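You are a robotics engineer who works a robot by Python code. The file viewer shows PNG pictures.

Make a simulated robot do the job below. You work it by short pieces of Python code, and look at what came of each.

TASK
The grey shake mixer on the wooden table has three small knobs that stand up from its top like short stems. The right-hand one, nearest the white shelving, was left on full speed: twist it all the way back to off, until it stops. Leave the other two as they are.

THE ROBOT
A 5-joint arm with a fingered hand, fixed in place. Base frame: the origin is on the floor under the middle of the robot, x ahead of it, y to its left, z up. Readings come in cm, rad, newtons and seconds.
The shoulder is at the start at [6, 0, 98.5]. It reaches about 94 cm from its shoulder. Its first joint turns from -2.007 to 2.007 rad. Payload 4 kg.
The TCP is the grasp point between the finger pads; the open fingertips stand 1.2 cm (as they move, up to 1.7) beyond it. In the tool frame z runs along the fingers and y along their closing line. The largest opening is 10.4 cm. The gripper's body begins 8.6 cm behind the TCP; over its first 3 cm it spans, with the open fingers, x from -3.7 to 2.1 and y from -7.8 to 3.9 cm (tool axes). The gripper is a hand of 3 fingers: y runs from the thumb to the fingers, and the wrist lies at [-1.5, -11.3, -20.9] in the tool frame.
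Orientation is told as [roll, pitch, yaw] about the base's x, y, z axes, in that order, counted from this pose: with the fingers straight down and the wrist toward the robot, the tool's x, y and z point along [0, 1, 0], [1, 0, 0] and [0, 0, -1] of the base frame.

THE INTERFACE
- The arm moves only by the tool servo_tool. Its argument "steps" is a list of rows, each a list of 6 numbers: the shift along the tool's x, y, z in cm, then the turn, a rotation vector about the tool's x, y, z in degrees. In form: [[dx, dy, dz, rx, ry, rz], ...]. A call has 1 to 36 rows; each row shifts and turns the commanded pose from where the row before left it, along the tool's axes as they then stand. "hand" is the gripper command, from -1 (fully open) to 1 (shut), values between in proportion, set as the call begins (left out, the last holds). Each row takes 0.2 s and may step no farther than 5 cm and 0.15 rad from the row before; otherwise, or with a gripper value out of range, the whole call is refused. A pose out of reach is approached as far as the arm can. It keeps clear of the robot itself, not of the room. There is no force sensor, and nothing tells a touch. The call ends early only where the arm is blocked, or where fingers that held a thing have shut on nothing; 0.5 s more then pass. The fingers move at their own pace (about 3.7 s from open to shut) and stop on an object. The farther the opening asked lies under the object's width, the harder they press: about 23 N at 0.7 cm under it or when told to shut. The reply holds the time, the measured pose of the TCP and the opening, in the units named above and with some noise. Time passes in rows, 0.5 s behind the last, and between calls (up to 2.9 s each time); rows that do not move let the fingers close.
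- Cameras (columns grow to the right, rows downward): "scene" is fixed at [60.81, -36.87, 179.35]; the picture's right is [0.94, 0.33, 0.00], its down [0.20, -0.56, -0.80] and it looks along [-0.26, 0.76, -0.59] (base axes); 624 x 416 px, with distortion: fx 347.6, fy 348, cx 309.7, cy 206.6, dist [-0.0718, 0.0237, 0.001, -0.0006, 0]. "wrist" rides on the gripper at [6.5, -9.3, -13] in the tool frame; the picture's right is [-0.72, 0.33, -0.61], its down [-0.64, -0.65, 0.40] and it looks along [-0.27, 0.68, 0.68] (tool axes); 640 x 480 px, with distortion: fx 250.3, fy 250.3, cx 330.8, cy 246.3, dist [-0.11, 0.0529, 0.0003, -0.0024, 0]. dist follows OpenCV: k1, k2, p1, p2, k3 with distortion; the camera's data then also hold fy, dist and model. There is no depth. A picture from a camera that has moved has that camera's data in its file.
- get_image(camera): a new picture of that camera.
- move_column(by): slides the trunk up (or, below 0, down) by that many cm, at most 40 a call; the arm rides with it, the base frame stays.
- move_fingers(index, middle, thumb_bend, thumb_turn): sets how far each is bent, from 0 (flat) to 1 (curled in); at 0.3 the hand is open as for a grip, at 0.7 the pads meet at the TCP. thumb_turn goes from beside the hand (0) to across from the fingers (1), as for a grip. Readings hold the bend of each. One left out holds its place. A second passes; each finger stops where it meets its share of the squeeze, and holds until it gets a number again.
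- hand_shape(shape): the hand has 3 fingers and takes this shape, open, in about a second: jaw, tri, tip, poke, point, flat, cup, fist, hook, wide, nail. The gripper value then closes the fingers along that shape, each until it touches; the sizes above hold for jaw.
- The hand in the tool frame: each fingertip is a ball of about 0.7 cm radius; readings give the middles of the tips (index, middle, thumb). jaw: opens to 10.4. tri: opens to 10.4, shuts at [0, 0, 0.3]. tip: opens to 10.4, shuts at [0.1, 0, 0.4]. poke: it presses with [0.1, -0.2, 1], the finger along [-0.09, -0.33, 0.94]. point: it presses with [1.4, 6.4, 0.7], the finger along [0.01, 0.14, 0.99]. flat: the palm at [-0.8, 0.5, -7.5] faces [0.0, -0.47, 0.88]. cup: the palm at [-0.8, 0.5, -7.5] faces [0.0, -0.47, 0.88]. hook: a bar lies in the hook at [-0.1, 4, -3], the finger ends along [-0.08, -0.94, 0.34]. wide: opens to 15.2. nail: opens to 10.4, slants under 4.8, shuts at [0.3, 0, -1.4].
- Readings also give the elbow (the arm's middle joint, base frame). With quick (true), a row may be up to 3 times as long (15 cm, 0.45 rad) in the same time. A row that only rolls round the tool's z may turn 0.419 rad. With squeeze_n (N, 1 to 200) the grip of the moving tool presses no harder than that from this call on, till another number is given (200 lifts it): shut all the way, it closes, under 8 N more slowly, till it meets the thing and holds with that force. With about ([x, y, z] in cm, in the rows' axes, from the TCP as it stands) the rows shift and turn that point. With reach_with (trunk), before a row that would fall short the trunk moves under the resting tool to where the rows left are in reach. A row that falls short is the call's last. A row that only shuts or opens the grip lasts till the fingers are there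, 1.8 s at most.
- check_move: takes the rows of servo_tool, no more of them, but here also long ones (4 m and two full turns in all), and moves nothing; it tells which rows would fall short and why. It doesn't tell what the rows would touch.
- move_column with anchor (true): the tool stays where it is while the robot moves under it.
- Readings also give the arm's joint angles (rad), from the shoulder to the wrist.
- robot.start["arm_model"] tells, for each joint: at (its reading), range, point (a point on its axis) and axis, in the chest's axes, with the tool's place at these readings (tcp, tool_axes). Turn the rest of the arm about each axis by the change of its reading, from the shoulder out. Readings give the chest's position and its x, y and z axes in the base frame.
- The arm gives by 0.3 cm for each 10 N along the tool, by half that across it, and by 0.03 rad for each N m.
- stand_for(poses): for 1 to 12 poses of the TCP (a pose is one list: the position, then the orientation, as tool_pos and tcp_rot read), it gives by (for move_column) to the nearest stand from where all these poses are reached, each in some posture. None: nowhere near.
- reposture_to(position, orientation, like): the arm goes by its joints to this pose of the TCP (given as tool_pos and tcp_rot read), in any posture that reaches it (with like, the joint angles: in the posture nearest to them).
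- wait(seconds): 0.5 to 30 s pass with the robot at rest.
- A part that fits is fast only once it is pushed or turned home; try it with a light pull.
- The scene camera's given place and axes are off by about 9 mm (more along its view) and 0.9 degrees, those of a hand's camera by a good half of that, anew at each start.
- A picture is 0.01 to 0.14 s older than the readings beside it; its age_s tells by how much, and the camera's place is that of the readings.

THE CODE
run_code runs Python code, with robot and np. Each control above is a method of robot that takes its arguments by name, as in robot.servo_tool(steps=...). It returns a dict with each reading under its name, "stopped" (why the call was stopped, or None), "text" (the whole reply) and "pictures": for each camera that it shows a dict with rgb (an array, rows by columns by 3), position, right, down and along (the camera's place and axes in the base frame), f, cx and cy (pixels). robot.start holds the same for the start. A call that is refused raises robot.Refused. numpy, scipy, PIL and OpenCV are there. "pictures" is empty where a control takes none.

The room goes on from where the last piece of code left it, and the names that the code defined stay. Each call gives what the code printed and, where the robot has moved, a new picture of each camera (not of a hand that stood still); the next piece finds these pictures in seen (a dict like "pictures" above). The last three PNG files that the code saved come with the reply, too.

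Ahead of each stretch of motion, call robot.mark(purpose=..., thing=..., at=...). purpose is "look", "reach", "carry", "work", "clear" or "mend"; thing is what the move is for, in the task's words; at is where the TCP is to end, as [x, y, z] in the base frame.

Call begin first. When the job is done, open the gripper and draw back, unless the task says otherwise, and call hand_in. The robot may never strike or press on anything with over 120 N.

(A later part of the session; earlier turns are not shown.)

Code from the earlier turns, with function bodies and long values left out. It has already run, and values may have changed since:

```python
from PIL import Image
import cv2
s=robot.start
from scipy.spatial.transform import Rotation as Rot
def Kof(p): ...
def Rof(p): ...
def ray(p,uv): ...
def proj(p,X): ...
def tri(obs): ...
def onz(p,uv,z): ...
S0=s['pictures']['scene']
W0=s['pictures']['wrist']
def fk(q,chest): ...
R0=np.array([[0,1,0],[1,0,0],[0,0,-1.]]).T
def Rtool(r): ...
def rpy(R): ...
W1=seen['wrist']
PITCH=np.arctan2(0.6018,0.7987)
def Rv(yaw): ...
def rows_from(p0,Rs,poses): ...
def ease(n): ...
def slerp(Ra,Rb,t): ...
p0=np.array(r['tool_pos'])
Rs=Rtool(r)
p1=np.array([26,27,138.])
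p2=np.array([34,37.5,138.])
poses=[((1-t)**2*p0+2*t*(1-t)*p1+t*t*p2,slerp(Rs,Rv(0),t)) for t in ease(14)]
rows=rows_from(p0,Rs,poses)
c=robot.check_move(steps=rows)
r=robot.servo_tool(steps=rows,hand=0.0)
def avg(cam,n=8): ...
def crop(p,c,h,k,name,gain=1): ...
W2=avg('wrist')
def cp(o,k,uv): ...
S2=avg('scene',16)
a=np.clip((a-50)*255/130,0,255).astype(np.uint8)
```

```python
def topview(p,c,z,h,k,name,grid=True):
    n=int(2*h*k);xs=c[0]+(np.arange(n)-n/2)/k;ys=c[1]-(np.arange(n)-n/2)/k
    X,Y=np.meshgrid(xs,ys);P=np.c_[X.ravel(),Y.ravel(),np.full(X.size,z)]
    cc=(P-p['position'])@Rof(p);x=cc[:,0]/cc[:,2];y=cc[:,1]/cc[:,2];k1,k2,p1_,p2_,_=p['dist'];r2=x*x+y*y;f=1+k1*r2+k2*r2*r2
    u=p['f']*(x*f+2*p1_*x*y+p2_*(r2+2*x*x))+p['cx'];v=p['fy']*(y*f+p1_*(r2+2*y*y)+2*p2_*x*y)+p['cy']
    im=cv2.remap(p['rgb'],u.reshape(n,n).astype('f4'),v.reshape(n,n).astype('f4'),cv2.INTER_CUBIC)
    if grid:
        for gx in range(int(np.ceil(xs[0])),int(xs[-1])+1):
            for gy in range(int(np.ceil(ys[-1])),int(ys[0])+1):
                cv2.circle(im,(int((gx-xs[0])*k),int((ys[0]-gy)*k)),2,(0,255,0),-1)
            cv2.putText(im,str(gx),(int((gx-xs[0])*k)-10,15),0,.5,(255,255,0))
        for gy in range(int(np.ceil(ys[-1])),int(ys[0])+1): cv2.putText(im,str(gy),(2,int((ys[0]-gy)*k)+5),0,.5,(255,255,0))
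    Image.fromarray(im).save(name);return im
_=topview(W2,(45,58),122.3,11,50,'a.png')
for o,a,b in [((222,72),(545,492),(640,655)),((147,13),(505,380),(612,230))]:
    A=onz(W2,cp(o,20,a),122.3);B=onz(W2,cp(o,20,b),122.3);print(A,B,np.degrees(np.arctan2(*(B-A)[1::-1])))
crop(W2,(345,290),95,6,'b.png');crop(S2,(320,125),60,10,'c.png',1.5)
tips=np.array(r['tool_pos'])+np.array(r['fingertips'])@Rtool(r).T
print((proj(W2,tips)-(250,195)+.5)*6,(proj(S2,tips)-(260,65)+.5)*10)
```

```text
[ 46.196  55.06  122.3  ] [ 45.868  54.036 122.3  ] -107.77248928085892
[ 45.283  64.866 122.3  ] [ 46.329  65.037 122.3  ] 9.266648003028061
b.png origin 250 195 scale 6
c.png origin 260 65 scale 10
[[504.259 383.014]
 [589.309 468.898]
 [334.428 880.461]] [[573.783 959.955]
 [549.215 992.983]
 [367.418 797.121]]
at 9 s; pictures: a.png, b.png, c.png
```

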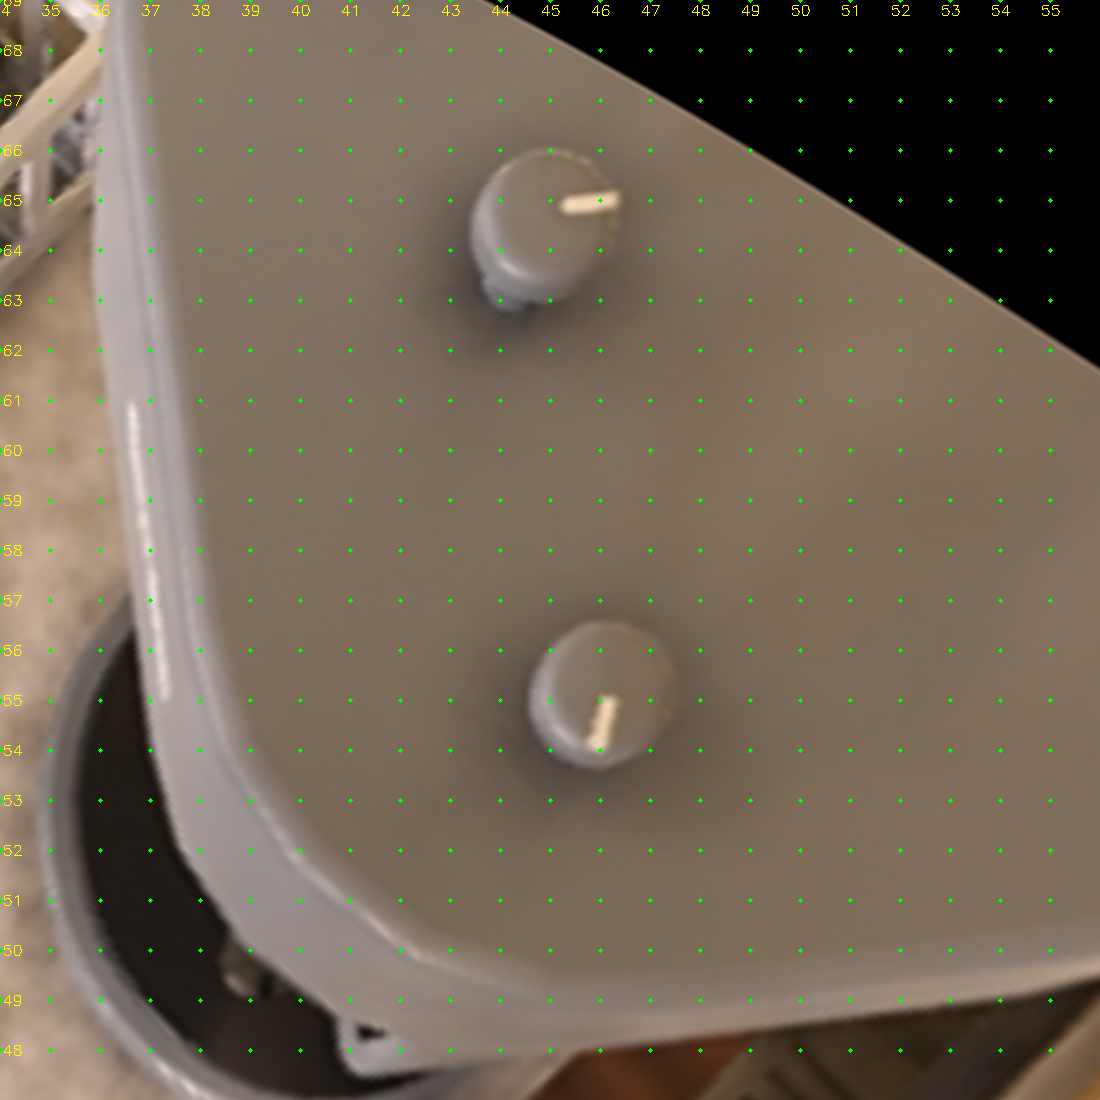

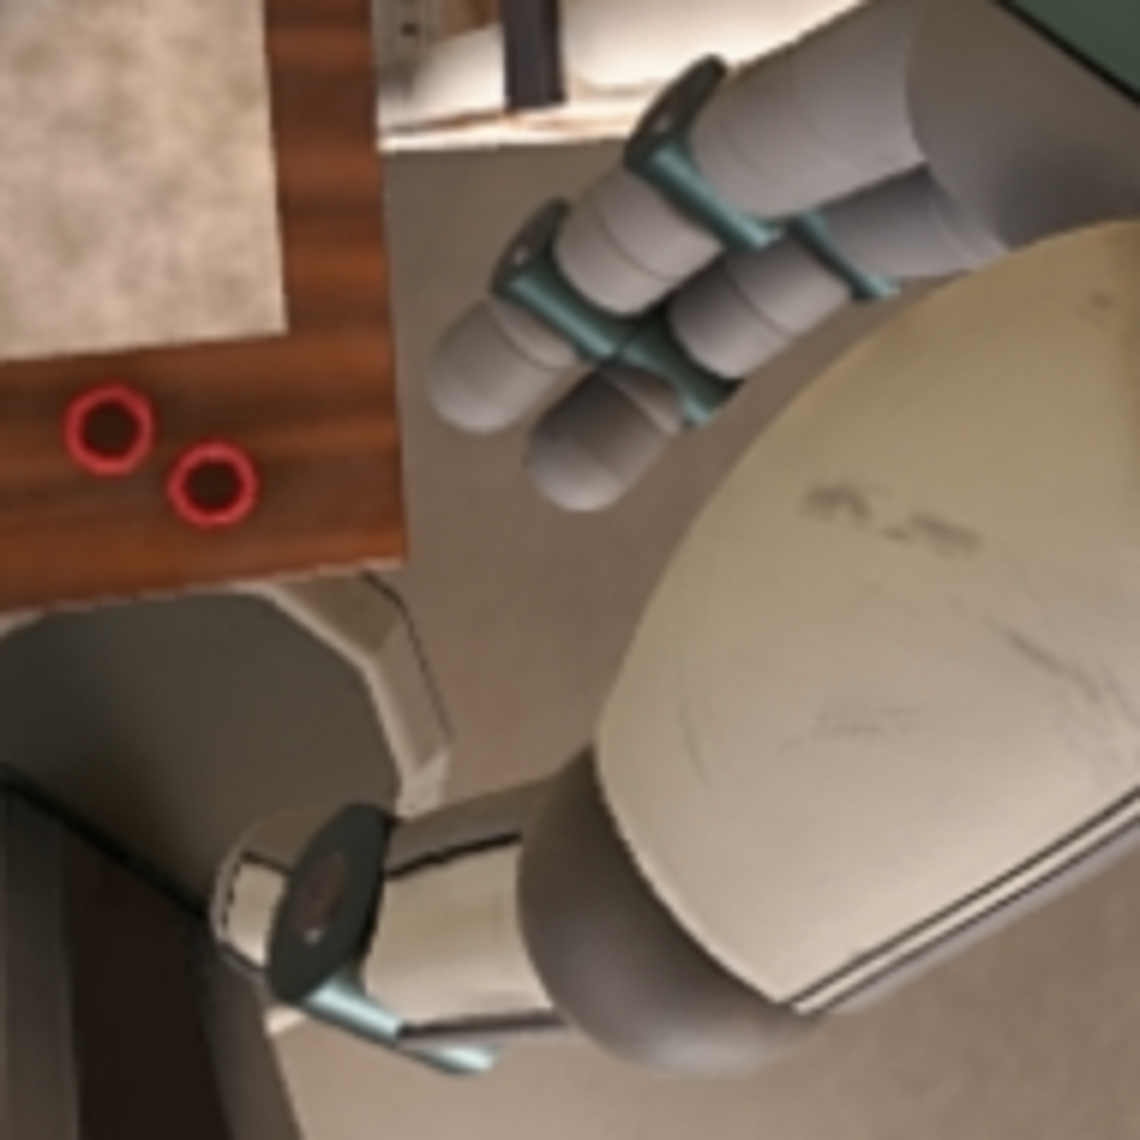

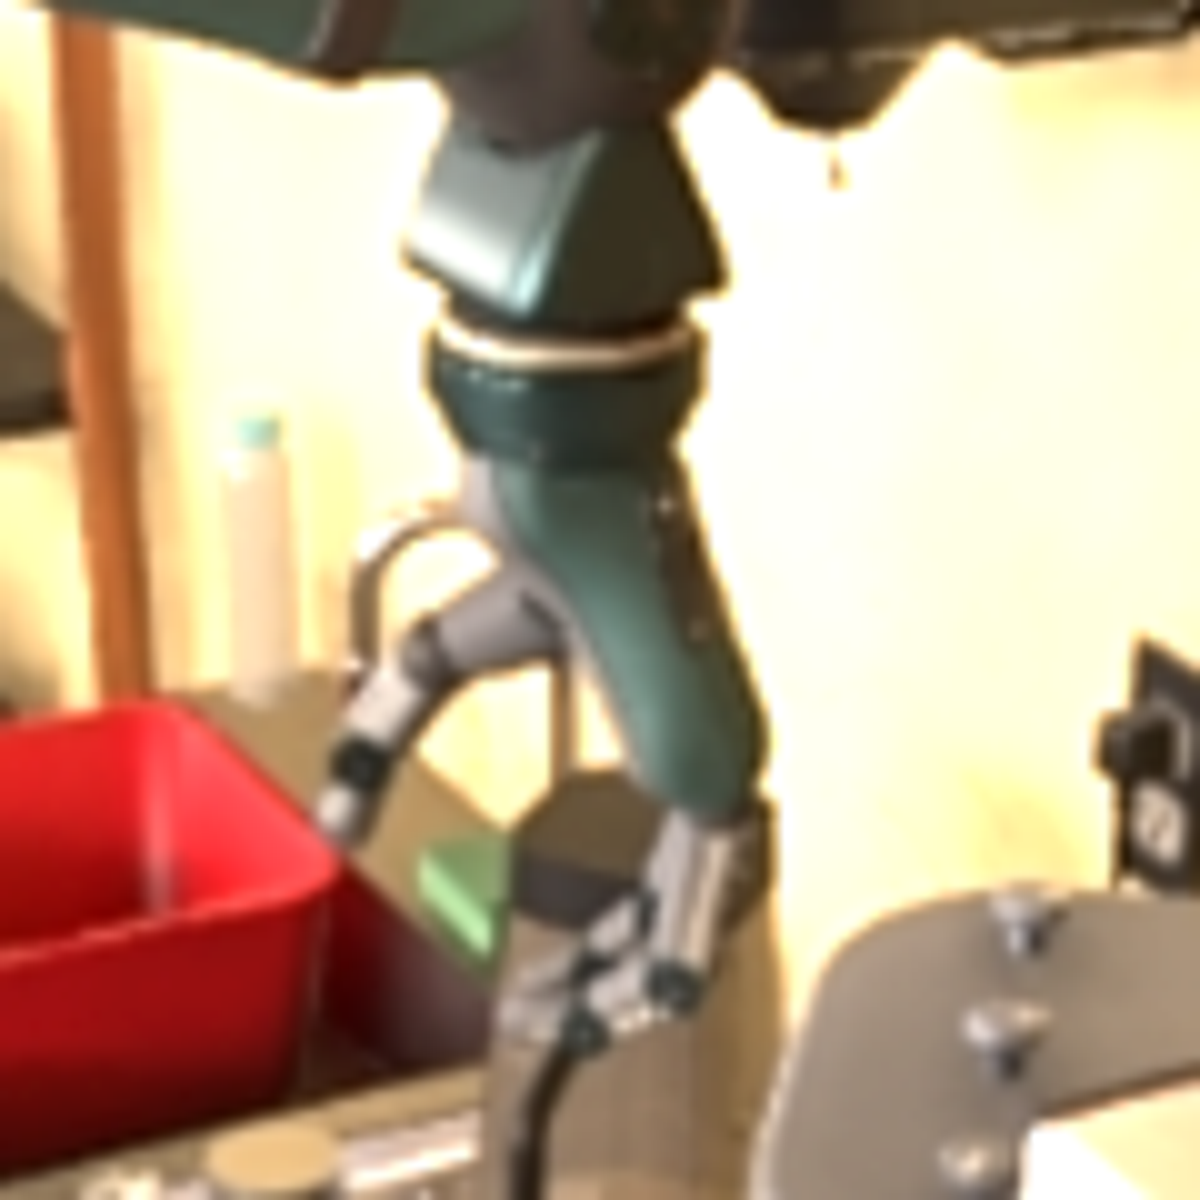

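```python
from scipy.optimize import least_squares
r2_=r
JI=[0,1,3,5,6]
def ik(P,psi,chest,c=(0.1,0,0.35),tau=0.,q0=None):
    def full(x):
        q=np.zeros(7);q[JI]=x;return q
    def f(x):
        p,R,_=fk(full(x),chest);y=R[:,1]
        return np.r_[p+R@np.array(c)-P,30*(np.arctan2(y[1],y[0])-psi),30*(y[2]+np.sin(tau))]
    x0=np.array([-.95,.8,1.,.7,0]) if q0 is None else np.array(q0)[JI]
    so=least_squares(f,x0);q=full(so.x);p,R,pts=fk(q,chest);return q,p,R,pts,so.cost
ch=np.array(r['chest position']);K=np.array([46.0,55.1,121.8])
for d in (15,20,25,35,45,55,65,75,85,90,95):
    q,p,R,pts,e=ik(K,np.radians(d),ch);print(d,q,np.degrees(rpy(R)),pts[5],round(e,5))
q,pg,Rg,pts,e=ik(K+[0,0,7],np.radians(23),ch)
p0=np.array(r['tool_pos']);Rs=Rtool(r);qa=np.array(r['joint angles'])
poses=[fk(qa+(q-qa)*t,ch)[:2] for t in ease(12)]
for p,R in poses: print(p,np.degrees(rpy(R)))
rows=rows_from(p0,Rs,poses+[ik(K,np.radians(d),ch)[1:3] for d in np.linspace(23,87,17)])
print(robot.check_move(steps=rows)['text'])
print('shelf top corner',tri([(S0,(300+443/7,120+408/7)),(W2,(470,196))]))
```

```text
15 [-0.888  0.687  0.     1.709  0.    -0.091  0.824] [33.01  0.   15.  ] [ 38.386  39.669 138.761] 0.0
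20 [-0.89   0.694  0.     1.65   0.     0.019  0.702] [26.956  0.    20.   ] [ 39.124  40.813 140.031] 0.0
25 [-0.894  0.704  0.     1.599  0.     0.104  0.586] [21.791  0.    25.   ] [ 39.682  41.796 140.954] 0.0
35 [-0.902  0.725  0.     1.52   0.     0.218  0.368] [13.067  0.    35.   ] [ 40.36   43.37  142.156] 0.0
45 [-0.912  0.74   0.     1.469  0.     0.28   0.159] [ 5.51 -0.   45.  ] [ 40.55   44.501 142.818] 0.0
55 [-0.923  0.747  0.     1.446  0.     0.301 -0.046] [-1.592  0.    55.   ] [ 40.322  45.223 143.107] 0.0
65 [-0.935  0.744  0.     1.453  0.     0.283 -0.251] [-8.767  0.    65.   ] [ 39.705  45.515 143.067] 0.0
75 [-0.947  0.731  0.     1.492  0.     0.22  -0.459] [-16.565  -0.     75.   ] [ 38.692  45.31  142.645] 0.0
85 [-0.96   0.708  0.     1.566  0.     0.099 -0.676] [-25.78   0.    85.  ] [ 37.236  44.476 141.652] 0.0
90 [-0.966  0.696  0.     1.619  0.     0.007 -0.791] [-31.347  -0.     90.   ] [ 36.307  43.753 140.801] 0.0
95 [-0.973  0.685  0.     1.683  0.    -0.117 -0.914] [-37.986   0.     95.   ] [ 35.209  42.765 139.553] 0.0
[ 34.468  37.854 137.84 ] [ 0.921 36.339  1.076]
[ 35.248  38.892 137.106] [ 2.988 34.722  3.077]
[ 36.404  40.45  136.053] [ 5.872 32.145  5.871]
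[ 37.813  42.383 134.829] [ 9.113 28.716  9.014]
[ 39.349  44.539 133.567] [12.338 24.598 12.141]
[ 40.895  46.766 132.38 ] [15.298 20.019 15.006]
[ 42.347  48.922 131.343] [17.856 15.259 17.47 ]
[ 43.623  50.878 130.5  ] [19.959 10.629 19.477]
[ 44.666  52.529 129.863] [21.6    6.458 21.019]
[ 45.44   53.792 129.425] [22.786  3.08  22.112]
[ 45.922  54.6   129.167] [23.518  0.821 22.773]
[ 46.091  54.886 129.08 ] [23.773  0.    23.   ]
every row is in reach
fingertips at the last pose, as now bent (base frame): [[45.7, 58.2, 121.4], [47.2, 58.1, 122.2], [45.9, 51.5, 121.8]]
shelf top corner (array([ 49.612,  32.099, 136.56 ]), array([0.434, 0.434]))
at 9 s; pictures: scene, wrist
```

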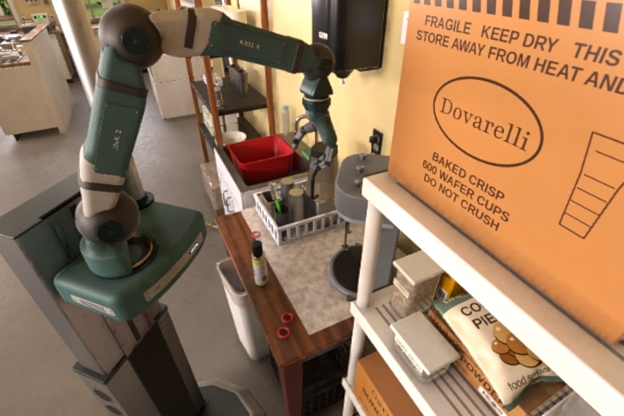

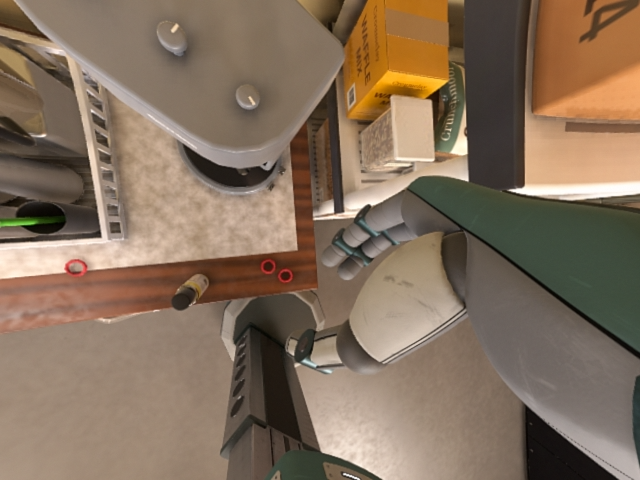

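```python
robot.mark(purpose='reach',thing='right-hand knob of the shake mixer',at=[float(x) for x in pg])
r=robot.hand_shape(shape='tip');print(r['fingertips'],r['bend'],r['finger_gap'])
rows=rows_from(np.array(r['tool_pos']),Rtool(r),poses)
r=robot.servo_tool(steps=rows,hand=0.0);print(r['text']);r3=r
W3=avg('wrist');S3=avg('scene')
crop(W3,(330,300),95,6,'a.png');crop(S3,(345,150),55,10,'b.png',1.3)
tips=np.array(r['tool_pos'])+np.array(r['fingertips'])@Rtool(r).T
print((proj(W3,tips)-(235,205)+.5)*6,(proj(S3,tips)-(290,95)+.5)*10)
```

```text
[[-0.03, 5.74, 0.23], [-0.87, -0.43, -4.24], [-0.05, -6.0, 0.15]] [0.32, 0.91, 0.33, 0.98] 9.66
clock: 12.3
tool_pos: [46.14, 54.87, 128.97]
tcp_rot: [0.41, 0.003, 0.4]
finger_gap: 5.16
shape: tip
bend: [0.5, 0.93, 0.5, 1.0]
fingertips: [[0.03, 3.35, 0.45], [-0.95, -0.4, -4.72], [0.0, -3.42, 0.28]]
joint angles: [-0.89, 0.585, 0.0, 1.59, 0.0, 0.22, 0.63]
elbow: [19.62, 16.88, 164.46]
joints allow a turn about the tool's z of: [0.0, 0.0]
trunk travel left (down, up): [-89.8, 9.2]
chest position: [0.09, -0.03, 138.41]
chest axes: [[1.0, 0.0, -0.0002], [0.0, 1.0, -0.0003], [0.0002, 0.0003, 1.0]]
a.png origin 235 205 scale 6
b.png origin 290 95 scale 10
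[[606.559 346.305]
 [908.96  493.116]
 [405.001 816.346]] [[853.884 665.795]
 [764.293 585.474]
 [632.359 668.958]]
at 12 s; pictures: scene, wrist, a.png, b.png
```

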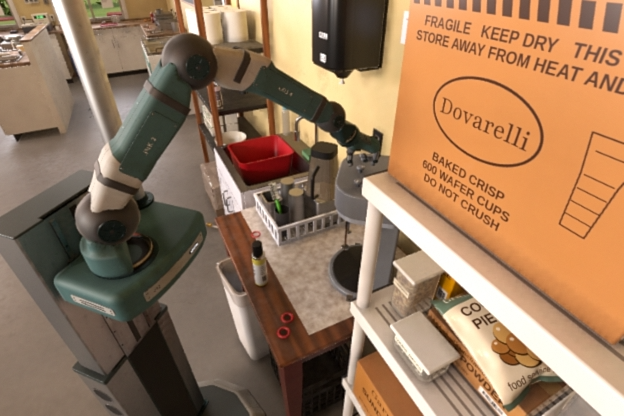

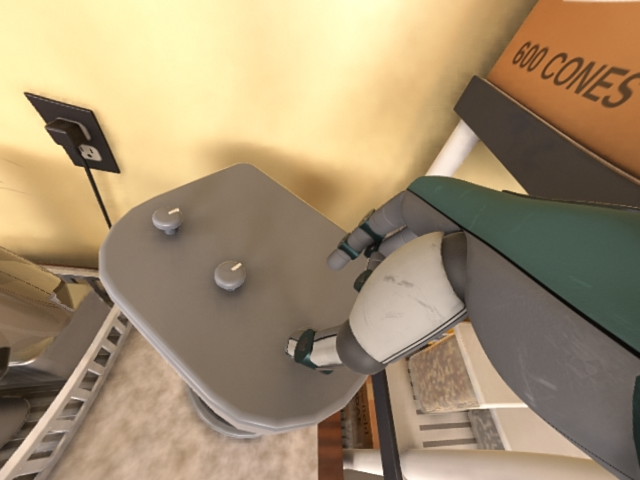

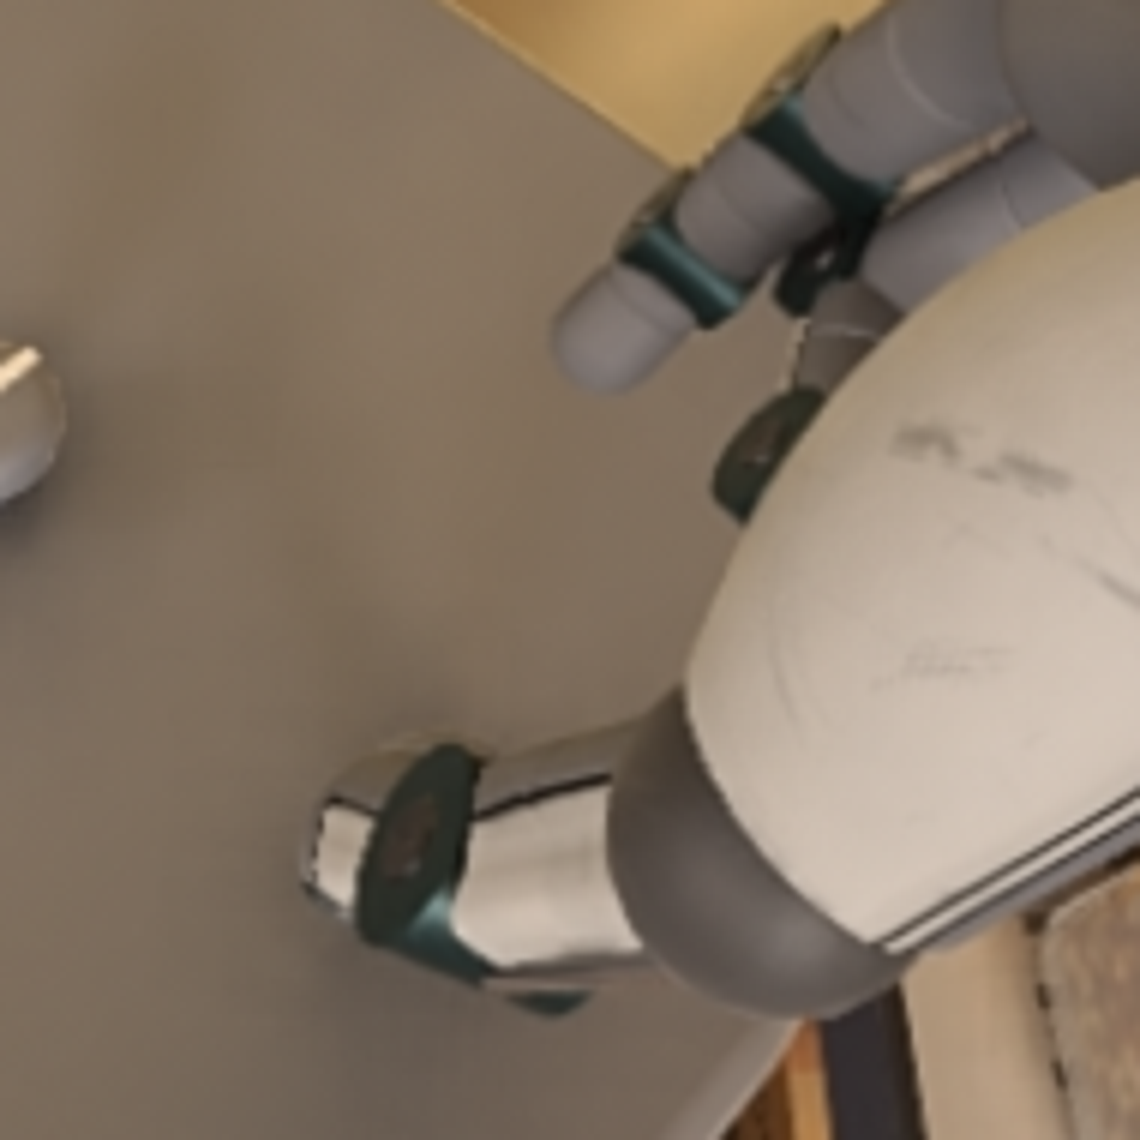

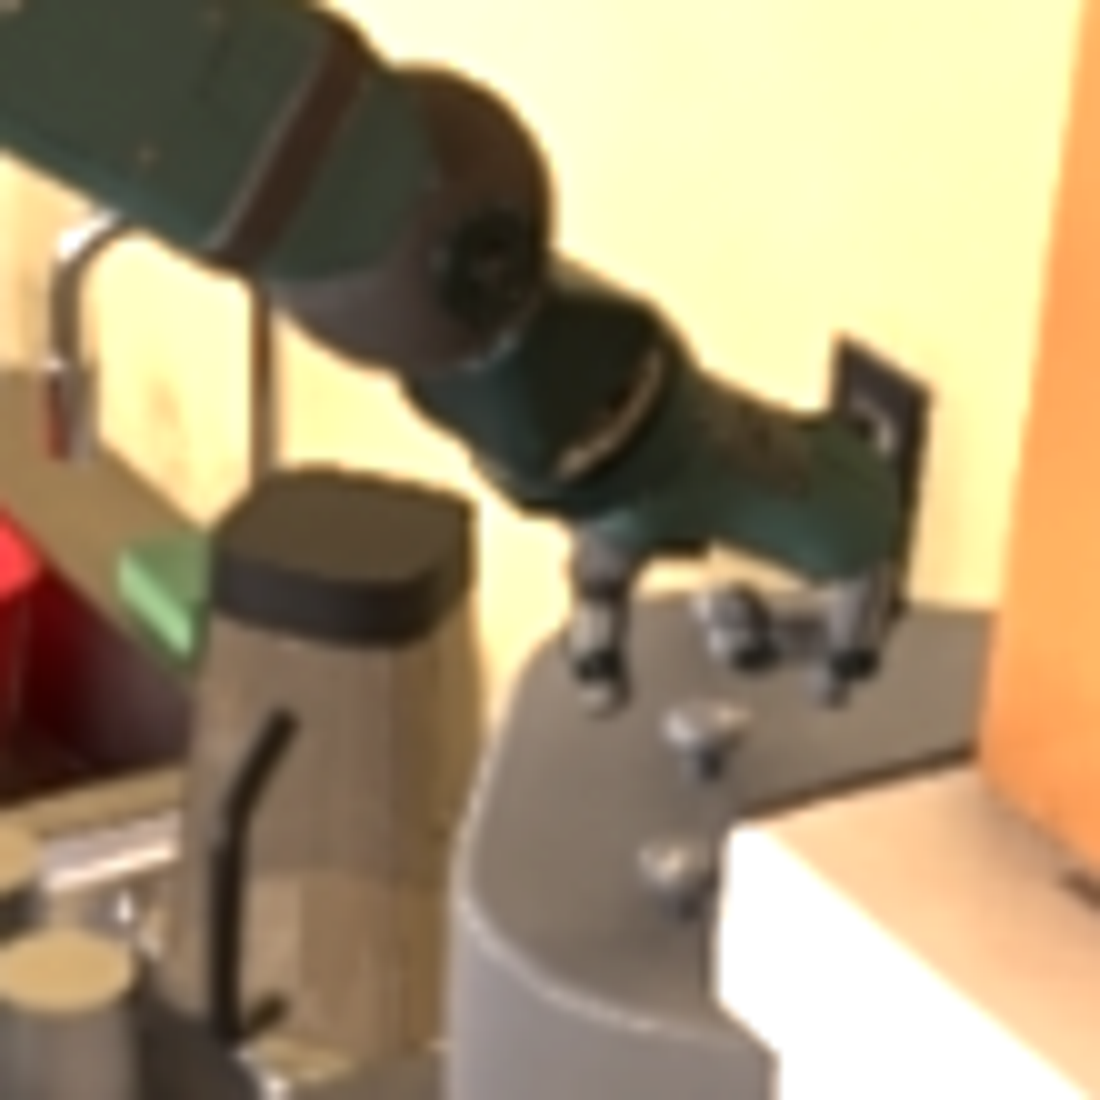

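```python
def markc(p,c,h=8,show=False):
    x0,y0=int(round(c[0]))-h,int(round(c[1]))-h
    a=p['rgb'][y0:y0+2*h+1,x0:x0+2*h+1].astype(float)
    g=a[...,0]*1.5-a[...,2]*.5
    t=(g.max()+np.median(g))/2;w=np.clip((g-t)/(g.max()-t)*2+.5,0,1)
    n,l=cv2.connectedComponents((w>0).astype('u1'));w*=l==l.ravel()[g.argmax()]
    Y,X=np.mgrid[y0:y0+2*h+1,x0:x0+2*h+1];P=np.c_[X.ravel(),Y.ravel()];w=w.ravel()
    m=(P*w[:,None]).sum(0)/w.sum();return m,P[w>0],w[w>0]
def markang(p,c,z,h=10):
    m,P,w=markc(p,c,h);Q=np.array([onz(p,u,z)[:2] for u in P]);mm=(Q*w[:,None]).sum(0)/w.sum()
    C=((Q-mm).T*w)@(Q-mm)/w.sum();e,v=np.linalg.eigh(C);return m,mm,round(float((np.degrees(np.arctan2(v[1,1],v[0,1]))+135)%180-135),1),np.sqrt(12*e)
print(markang(W2,(174.5,28),122.3),markang(W2,(251,100),122.3),markang(W3,(236,267),122.3),markang(W3,(174,211),122.3),sep='\n')
print(tri([(W2,markc(W2,(174.5,28))[0]),(W3,markc(W3,(236,267))[0])]))
def ringc(p,c,h):
    x0,y0=int(c[0])-h,int(c[1])-h;a=p['rgb'][y0:y0+2*h+1,x0:x0+2*h+1].astype(float)
    m=(a[...,0]-a[...,1]*1.5>60);n,l,st,ce=cv2.connectedComponentsWithStats(m.astype('u1'));i=1+st[1:,4].argmax()
    Y,X=np.nonzero(l==i);H=cv2.convexHull(np.c_[X,Y].astype('i4'));M=cv2.moments(H);return np.array([x0+M['m10']/M['m00'],y0+M['m01']/M['m00']]),st[i]
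RG={}
for n,p,c,h in [('a0',W0,(53,97),38),('b0',W0,(119,135),28),('a1',W1,(170,178),12),('b1',W1,(192,190),12),('a2',W2,(268,266),10),('b2',W2,(285,275),10),('aS',S2,(287,317),9),('bS',S2,(283,332),9),('c2',W2,(76,267),14)]:
    RG[n]=ringc(p,c,h)[0];print(n,ringc(p,c,h))
def sheet(items,h,k,name):
    out=Image.new('RGB',(2*h*k*min(4,len(items)),2*h*k*((len(items)+3)//4)))
    for i,(p,c) in enumerate(items):
        M=np.array([[1/k,0,c[0]-h],[0,1/k,c[1]-h]]);im=cv2.warpAffine(p['rgb'],M,(2*h*k,2*h*k),flags=cv2.INTER_CUBIC|cv2.WARP_INVERSE_MAP)
        cv2.circle(im,(h*k,h*k),2,(0,255,0),-1);out.paste(Image.fromarray(im),(i%4*2*h*k,i//4*2*h*k))
    out.save(name)
sheet([(W0,(157.5,77)),(W1,(207,163)),(W2,(297.5,250)),(S2,(308.5,334.5)),(W3,(24,92)),(W3,(92,111)),(S2,(373.5,128)),(S2,(382.5,133.5))],10,16,'a.png')
crop(W3,(205,250),60,10,'b.png')
```

```text
(array([174.241,  27.897]), array([45.778, 64.955]), 7.6, array([0.305, 1.007]))
(array([251.454, 100.421]), array([46.039, 54.508]), -105.4, array([0.329, 1.076]))
(array([236.006, 266.342]), array([45.364, 63.899]), 8.0, array([0.326, 0.975]))
(array([173.534, 210.619]), array([44.134, 73.633]), 5.7, array([0.402, 1.059]))
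(array([ 42.272,  58.859, 131.353]), array([0.294, 0.294]))
a0 (array([52.637, 96.35 ]), array([   6,   14,   65,   48, 1273], dtype=int32))
b0 (array([119.405, 134.853]), array([  6,   9,  46,  39, 814], dtype=int32))
a1 (array([169.927, 177.413]), array([  3,   3,  19,  18, 179], dtype=int32))
b1 (array([191.471, 189.571]), array([  3,   3,  18,  18, 171], dtype=int32))
a2 (array([267.602, 265.88 ]), array([  3,   3,  14,  15, 105], dtype=int32))
b2 (array([285.09 , 275.235]), array([  3,   3,  15,  15, 111], dtype=int32))
aS (array([291.5, 316.5]), array([13,  7,  2,  4,  8], dtype=int32))
bS (array([280.433, 334.056]), array([ 3,  7,  9,  8, 26], dtype=int32))
c2 (array([ 75.9  , 267.641]), array([  3,   7,  22,  16, 119], dtype=int32))
b.png origin 145 190 scale 10
at 12 s; pictures: a.png, b.png
```

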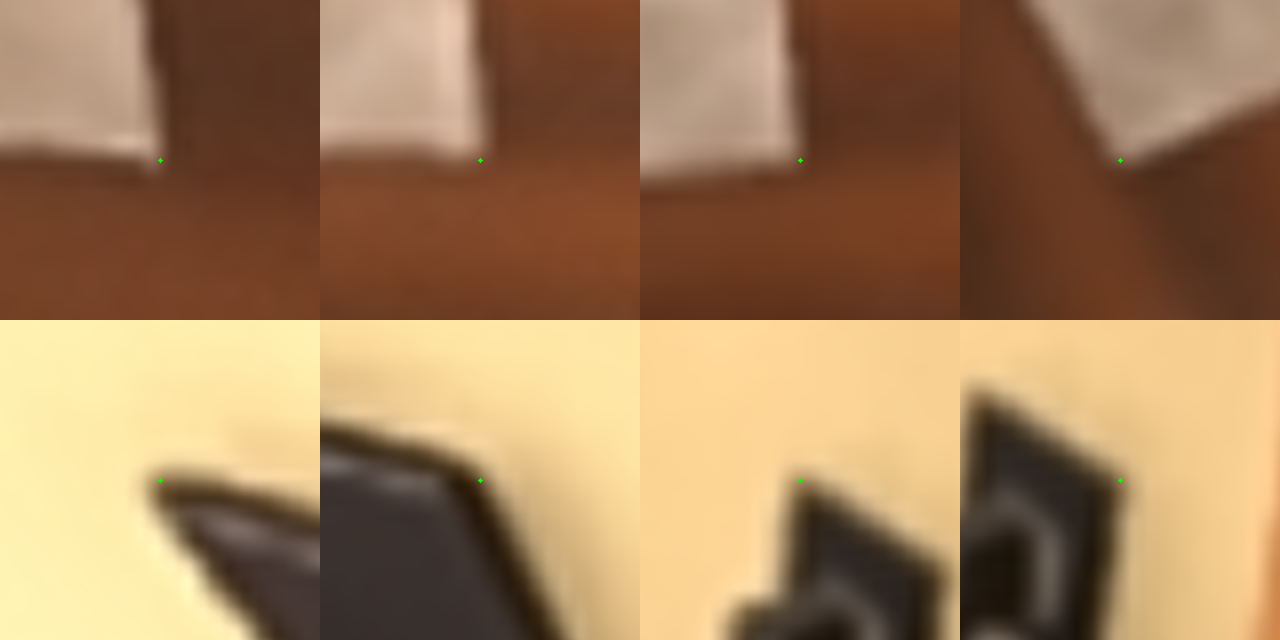

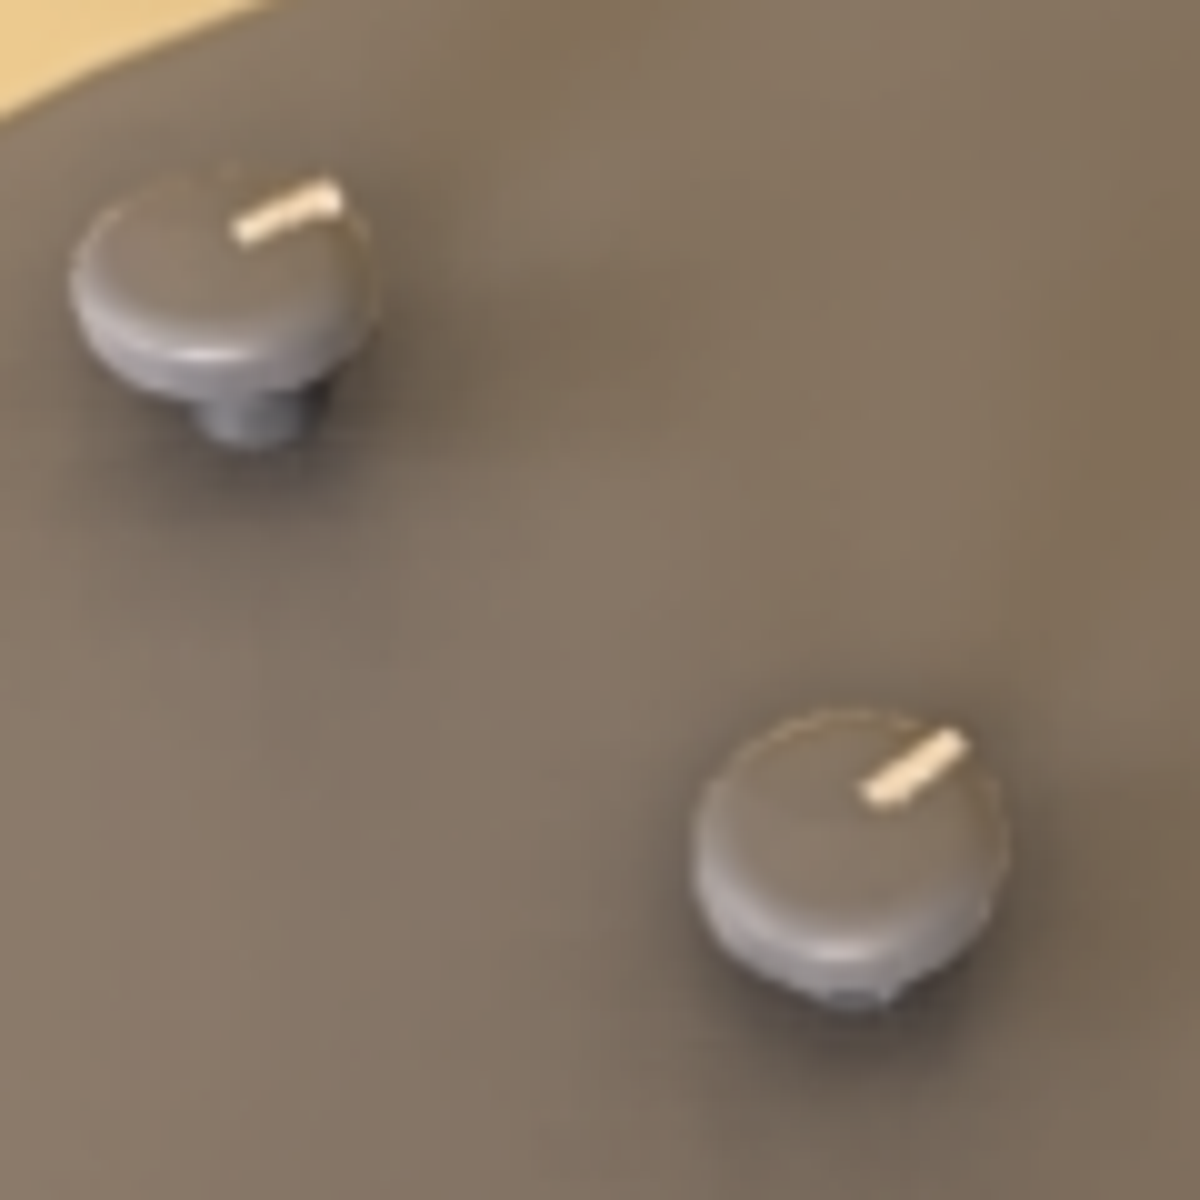

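```python
def state(n=30):
    rs=[robot.get_image(camera='wrist') for i in range(n)]
    o={k:np.mean([x[k] for x in rs],0) for k in('tool_pos','tcp_rot','fingertips','joint angles','chest position','finger_gap') if k in rs[0]}
    p=dict(rs[-1]['pictures']['wrist']);ps=[x['pictures']['wrist'] for x in rs]
    p['rgb']=np.mean([q['rgb'].astype(float) for q in ps],0).round().astype(np.uint8)
    for k in('position','right','down','along'): p[k]=np.mean([q[k] for q in ps],0)
    return o,p,rs
o3,W3,rs=state()
print(o3,np.std([x['tool_pos'] for x in rs],0),np.std([x['tcp_rot'] for x in rs],0),np.std([x['pictures']['wrist']['position'] for x in rs],0))
ct=Rtool(o3).T@(W3['position']-o3['tool_pos']);cR=Rot.from_matrix(Rtool(o3).T@Rof(W3)).as_matrix();print(ct,cR.T)
print(fk(o3['joint angles'],o3['chest position'])[0],rpy(fk(o3['joint angles'],o3['chest position'])[1]))
def toolof(W):
    R=Rot.from_matrix(Rof(W)).as_matrix()@cR.T;return W['position']-R@ct,R
for W,x in((W0,s),(W2,r2_),(W3,r3)): print(toolof(W)[0],rpy(toolof(W)[1]),x['tool_pos'],x['tcp_rot'])
S3=avg('scene',16)
def tipsw(W,ft): p,R=toolof(W);return p+np.array(ft)@R.T
it=[(S2,u+(-2.7,2.3)) for u in proj(S2,tipsw(W2,r2_['fingertips']))[[1,2]]]+[(S3,u+(-2.7,2.3)) for u in proj(S3,tipsw(W3,o3['fingertips']))[[0,2]]]
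it+=[(W0,proj(W0,tipsw(W0,s['fingertips']))[1])]+[(W2,u) for u in proj(W2,tipsw(W2,r2_['fingertips']))[:2]]+[(W3,proj(W3,tipsw(W3,o3['fingertips']))[0])]
print([u for _,u in it]);sheet(it,14,12,'a.png')
```

```text
Traceback (most recent call last):
  File "code12", line 10, in <module>
    print(o3,np.std([x['tool_pos'] for x in rs],0),np.std([x['tcp_rot'] for x in rs],0),np.std([x['pictures']['wrist']['position'] for x in rs],0))
                     ~^^^^^^^^^^^^
KeyError: 'tool_pos'
at 12 s; pictures: none, as the robot has not moved
```

```python
print(rs[0].keys(),np.std([x['pictures']['wrist']['position'] for x in rs],0),np.std([x['pictures']['wrist']['along'] for x in rs],0))
for W,x in((W0,s),(W2,r2_),(W3,r3)): print(Rtool(x).T@(W['position']-x['tool_pos']),(Rtool(x).T@Rof(W)).T.ravel())
L=((W0,s),(W2,r2_),(W3,r3))
ct=Rtool(s).T@(W0['position']-s['tool_pos']);cR=Rot.from_matrix(Rtool(s).T@Rof(W0)).as_matrix()
def toolof(W):
    R=Rot.from_matrix(Rof(W)).as_matrix()@cR.T;return W['position']-R@ct,R
for W,x in L: print(toolof(W)[0],rpy(toolof(W)[1]),x['tool_pos'],x['tcp_rot'],fk(x['joint angles'],np.array(x['chest position']))[0])
S3=avg('scene',16)
def tipsw(W,ft): p,R=toolof(W);return p+np.array(ft)@R.T
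it=[(S2,u+(-2.7,2.3)) for u in proj(S2,tipsw(W2,r2_['fingertips']))[[1,2]]]+[(S3,u+(-2.7,2.3)) for u in proj(S3,tipsw(W3,r3['fingertips']))[[0,2]]]
it+=[(W0,proj(W0,tipsw(W0,s['fingertips']))[1])]+[(W2,u) for u in proj(W2,tipsw(W2,r2_['fingertips']))[:2]]+[(W3,proj(W3,tipsw(W3,r3['fingertips']))[0])]
print([u for _,u in it]);sheet(it,14,12,'a.png')
```

```text
dict_keys(['stopped', 'text', 'taken', 'pictures']) [0. 0. 0.] [0. 0. 0.]
[  6.563  -9.257 -12.884] [-0.719  0.325 -0.614 -0.641 -0.651  0.406 -0.269  0.686  0.676]
[  6.495  -9.243 -12.93 ] [-0.718  0.326 -0.614 -0.641 -0.653  0.403 -0.27   0.683  0.678]
[  6.277  -9.231 -12.976] [-0.72   0.325 -0.612 -0.64  -0.653  0.406 -0.268  0.684  0.678]
[29.77  1.47 95.69] [0.001 0.615 0.001] [29.77, 1.47, 95.69] [0.001, 0.615, 0.001] [29.815  1.481 95.805]
[ 34.171  37.541 138.187] [0.    0.647 0.002] [34.18, 37.63, 138.15] [0.002, 0.644, 0.003] [ 34.184  37.478 138.112]
[ 46.241  54.621 128.919] [0.412 0.005 0.4  ] [46.14, 54.87, 128.97] [0.41, 0.003, 0.4] [ 46.135  54.649 128.965]
[array([311.547, 166.147]), array([293.401, 146.489]), array([372.344, 163.982]), array([350.16 , 164.266]), array([357.861, 251.182]), array([334.367, 259.291]), array([348.534, 273.583]), array([338.462, 264.153])]
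at 12 s; pictures: a.png
```

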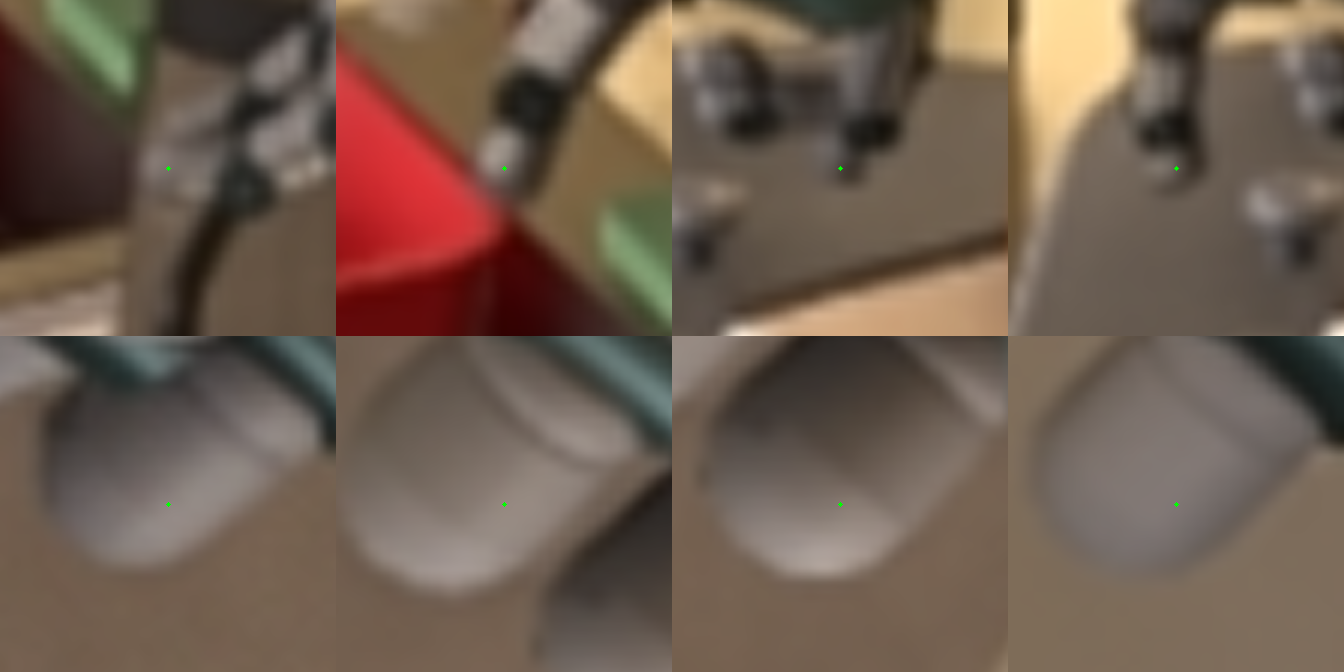

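```python
def corr(p,d):
    q=dict(p);R=Rot.from_matrix(Rof(p)).as_matrix();q['position']=p['position']+R@d[:3];R=R@Rot.from_rotvec(d[3:6]).as_matrix()
    q['right'],q['down'],q['along']=R.T;return q
def fkr(x): return fk(x['joint angles'],np.array(x['chest position']))[:2]
def best(x):
    p,R=fkr(x);return .5*p+.5*np.array(x['tool_pos']),slerp(R,Rtool(x),.5)
ct=np.mean([best(x)[1].T@(W['position']-best(x)[0]) for W,x in L],0);ct=(ct+np.array([6.5,-9.3,-13]))/2;print(ct)
known=[(S2,'s',tipsw(W2,r2_['fingertips'])[1],it[0][1]+(0,0.1),.6),(S2,'s',tipsw(W2,r2_['fingertips'])[2],it[1][1]+(0.1,0),.5),(S3,'s',tipsw(W3,r3['fingertips'])[0],it[2][1]+(0,-.5),.5),(S3,'s',tipsw(W3,r3['fingertips'])[2],it[3][1]+(-.4,-.5),.5),
(W0,'w',tipsw(W0,s['fingertips'])[1],it[4][1]+(-2.4,-2.6),1),(W2,'w',tipsw(W2,r2_['fingertips'])[0],it[5][1]+(-4.7,-1.3),1),(W2,'w',tipsw(W2,r2_['fingertips'])[1],it[6][1]+(-2.5,-2.6),1),(W3,'w',tipsw(W3,r3['fingertips'])[0],it[7][1]+(-3.2,-2.8),1)]
free=[[(W0,'w',RG['a0']),(W1,'w',RG['a1']),(W2,'w',RG['a2']),(S0,'s',(286.8,317.1))],
[(W0,'w',RG['b0']),(W1,'w',RG['b1']),(W2,'w',RG['b2']),(S0,'s',(283.3,332.1))],
[(W0,'w',(157.6,77.2)),(W1,'w',(207.3,162.8)),(W2,'w',(297.5,250.3)),(S0,'s',(308.5,335.1))],
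[(W3,'w',(23,91.4)),(S0,'s',(373.2,127.5))],[(W3,'w',(92,110.5)),(S0,'s',(383,133.4))]]
# knob obs: index 0 right,1 middle,2 left; kind: mark angle in deg or None for top centre
kn=[(W2,'w',0,-106.5,markc(W2,(251,100),10)[0],.4),(W2,'w',1,7.3,markc(W2,(174.5,28),10)[0],.4),(W3,'w',1,7.3,markc(W3,(236,267),10)[0],.4),(W3,'w',2,7.3,markc(W3,(174,211),10)[0],.4),
(S0,'s',0,-106.5,cp((345,148),26,(318,862)),.5),(S0,'s',1,7.3,cp((345,148),26,(462,480)),.5),(S0,'s',2,7.3,cp((345,148),26,(520,166)),.6)]
RM=.75
def kpos(k,i,a): return k[:3]+i*np.array([k[3],k[4],0])+RM*np.array([np.cos(np.radians(a)),np.sin(np.radians(a)),0])
def bundle(views):
    ids={id(v):i for i,v in enumerate(views)};nv=len(views)
    def cam(x,p,t):
        if t=='s': return corr(p,x[6:12])
        j=17+3*len(free)+6*ids[id(p)];return corr(p,x[:6]+x[j:j+6])
    def f(x):
        e=[x[:3]/.35,x[3:6]/.006,x[6:9]/np.array([.6,.6,1.]),x[9:12]/.01,(x[17+3*len(free):].reshape(-1,6)/np.array([.05]*3+[.0015]*3)).ravel()]
        for p,t,X,u,sg in known: e.append((proj(corr(p,x[:6]) if t=='w' else cam(x,p,t),X)[0]-u)/sg)
        for i,o in enumerate(free):
            for p,t,u in o: e.append((proj(cam(x,p,t),x[17+3*i:20+3*i])[0]-u)/.6)
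        for p,t,i,a,u,sg in kn: e.append((proj(cam(x,p,t),kpos(x[12:17],i,a))[0]-u)/sg)
        return np.concatenate(e)
    x0=np.r_[np.zeros(12),46,55,122.3,-1.2,9.5,np.concatenate([tri([(p,u) for p,t,u in o])[0] for o in free]),np.zeros(6*nv)]
    so=least_squares(f,x0,loss='soft_l1',f_scale=1.5);sd=np.sqrt(np.diag(np.linalg.inv(so.jac.T@so.jac)))
    print('w',so.x[:6],sd[:6]);print('s',so.x[6:12]);print('knob',so.x[12:17],sd[12:17]);print(np.round(so.fun,1));return so.x
X=bundle([W0,W1,W2,W3])
```

```text
[  6.501  -9.261 -12.953]
w [ 0.155  0.066  0.947 -0.008  0.003  0.006] [0.083 0.084 0.17  0.004 0.004 0.003]
s [ 0.07   0.371 -0.451  0.01   0.005  0.009]
knob [ 45.689  53.891 123.355  -1.092   8.905] [0.092 0.101 0.177 0.044 0.077]
[ 0.4  0.2  2.7 -1.3  0.5  1.   0.1  0.6 -0.5  1.   0.5  0.9  0.  -0.1
 -0.   0.  -0.   0.1  0.1 -0.   0.   0.1  0.3  0.1 -0.   0.1  0.3 -0.3
 -0.   0.2 -0.1 -0.2 -0.1  0.1 -0.2 -0.2  0.2 -0.3 -0.1  0.4 -0.5 -0.
  0.6  0.3 -0.  -0.2  0.9 -1.1 -0.4  0.8 -0.3  0.7 -0.  -0.   0.  -0.2
 -0.   0.1 -0.1  0.2 -0.  -0.2  0.3  0.3 -0.2 -0.1 -0.3  0.1  0.   0.1
  0.2 -0.3 -0.1 -0.  -0.2 -0.3 -0.   0.1  0.1 -0.5 -0.   0.1  0.1 -0.2
 -0.7  0.2  0.7 -0.1  0.4 -0.2 -0.5  0.  -0.3  0.3  0.5  0.   0.1 -0.4]
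at 12 s; pictures: none, as the robot has not moved
```

```python
C=(0.0,0,0.36);ch=np.array([0.06,-0.05,138.42])
PS0=23.
q,pg,Rg,_,e=ik(np.array([45.69,53.89,124.8]),np.radians(PS0),ch,C)
p0,Rs=best(r)
rows=rows_from(p0,Rs,[(p0+(pg-p0)*t,slerp(Rs,Rg,t)) for t in ease(4)])
robot.mark(purpose='reach',thing='right-hand knob of the shake mixer',at=[float(x) for x in pg])
r=robot.servo_tool(steps=rows);r4=r;print(r['text']);print(pg,rpy(Rg),fkr(r)[0])
W4=avg('wrist',12);S4=avg('scene',12);print(toolof(W4)[0])
W4c=corr(W4,X[:6]);print(proj(W4c,[kpos(X[12:17],i,a) for i,a in((0,-106.5),(1,7.3),(2,7.3))]))
crop(W4,(320,300),60,10,'a.png');crop(S4,(358,170),30,18,'b.png',1.3)
```

```text
clock: 13.5
tool_pos: [45.63, 53.74, 125.18]
tcp_rot: [0.411, -0.007, 0.399]
finger_gap: 5.16
shape: tip
bend: [0.5, 0.93, 0.5, 1.0]
fingertips: [[0.03, 3.35, 0.45], [-0.95, -0.4, -4.72], [0.0, -3.42, 0.28]]
joint angles: [-0.885, 0.62, 0.0, 1.662, 0.0, 0.108, 0.625]
elbow: [20.45, 17.54, 164.06]
joints allow a turn about the tool's z of: [0.0, 0.0]
trunk travel left (down, up): [-89.8, 9.2]
chest position: [0.06, -0.04, 138.41]
chest axes: [[1.0, 0.0, 0.0], [0.0, 1.0, -0.0003], [0.0, 0.0003, 1.0]]
[ 45.746  53.758 125.13 ] [ 0.408 -0.     0.401] [ 45.741  53.645 125.001]
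[ 45.51   53.694 125.118]
[[322.095 314.212]
 [235.606 227.218]
 [167.643 171.093]]
a.png origin 260 240 scale 10
b.png origin 328 140 scale 18
at 14 s; pictures: scene, wrist, a.png, b.png
```

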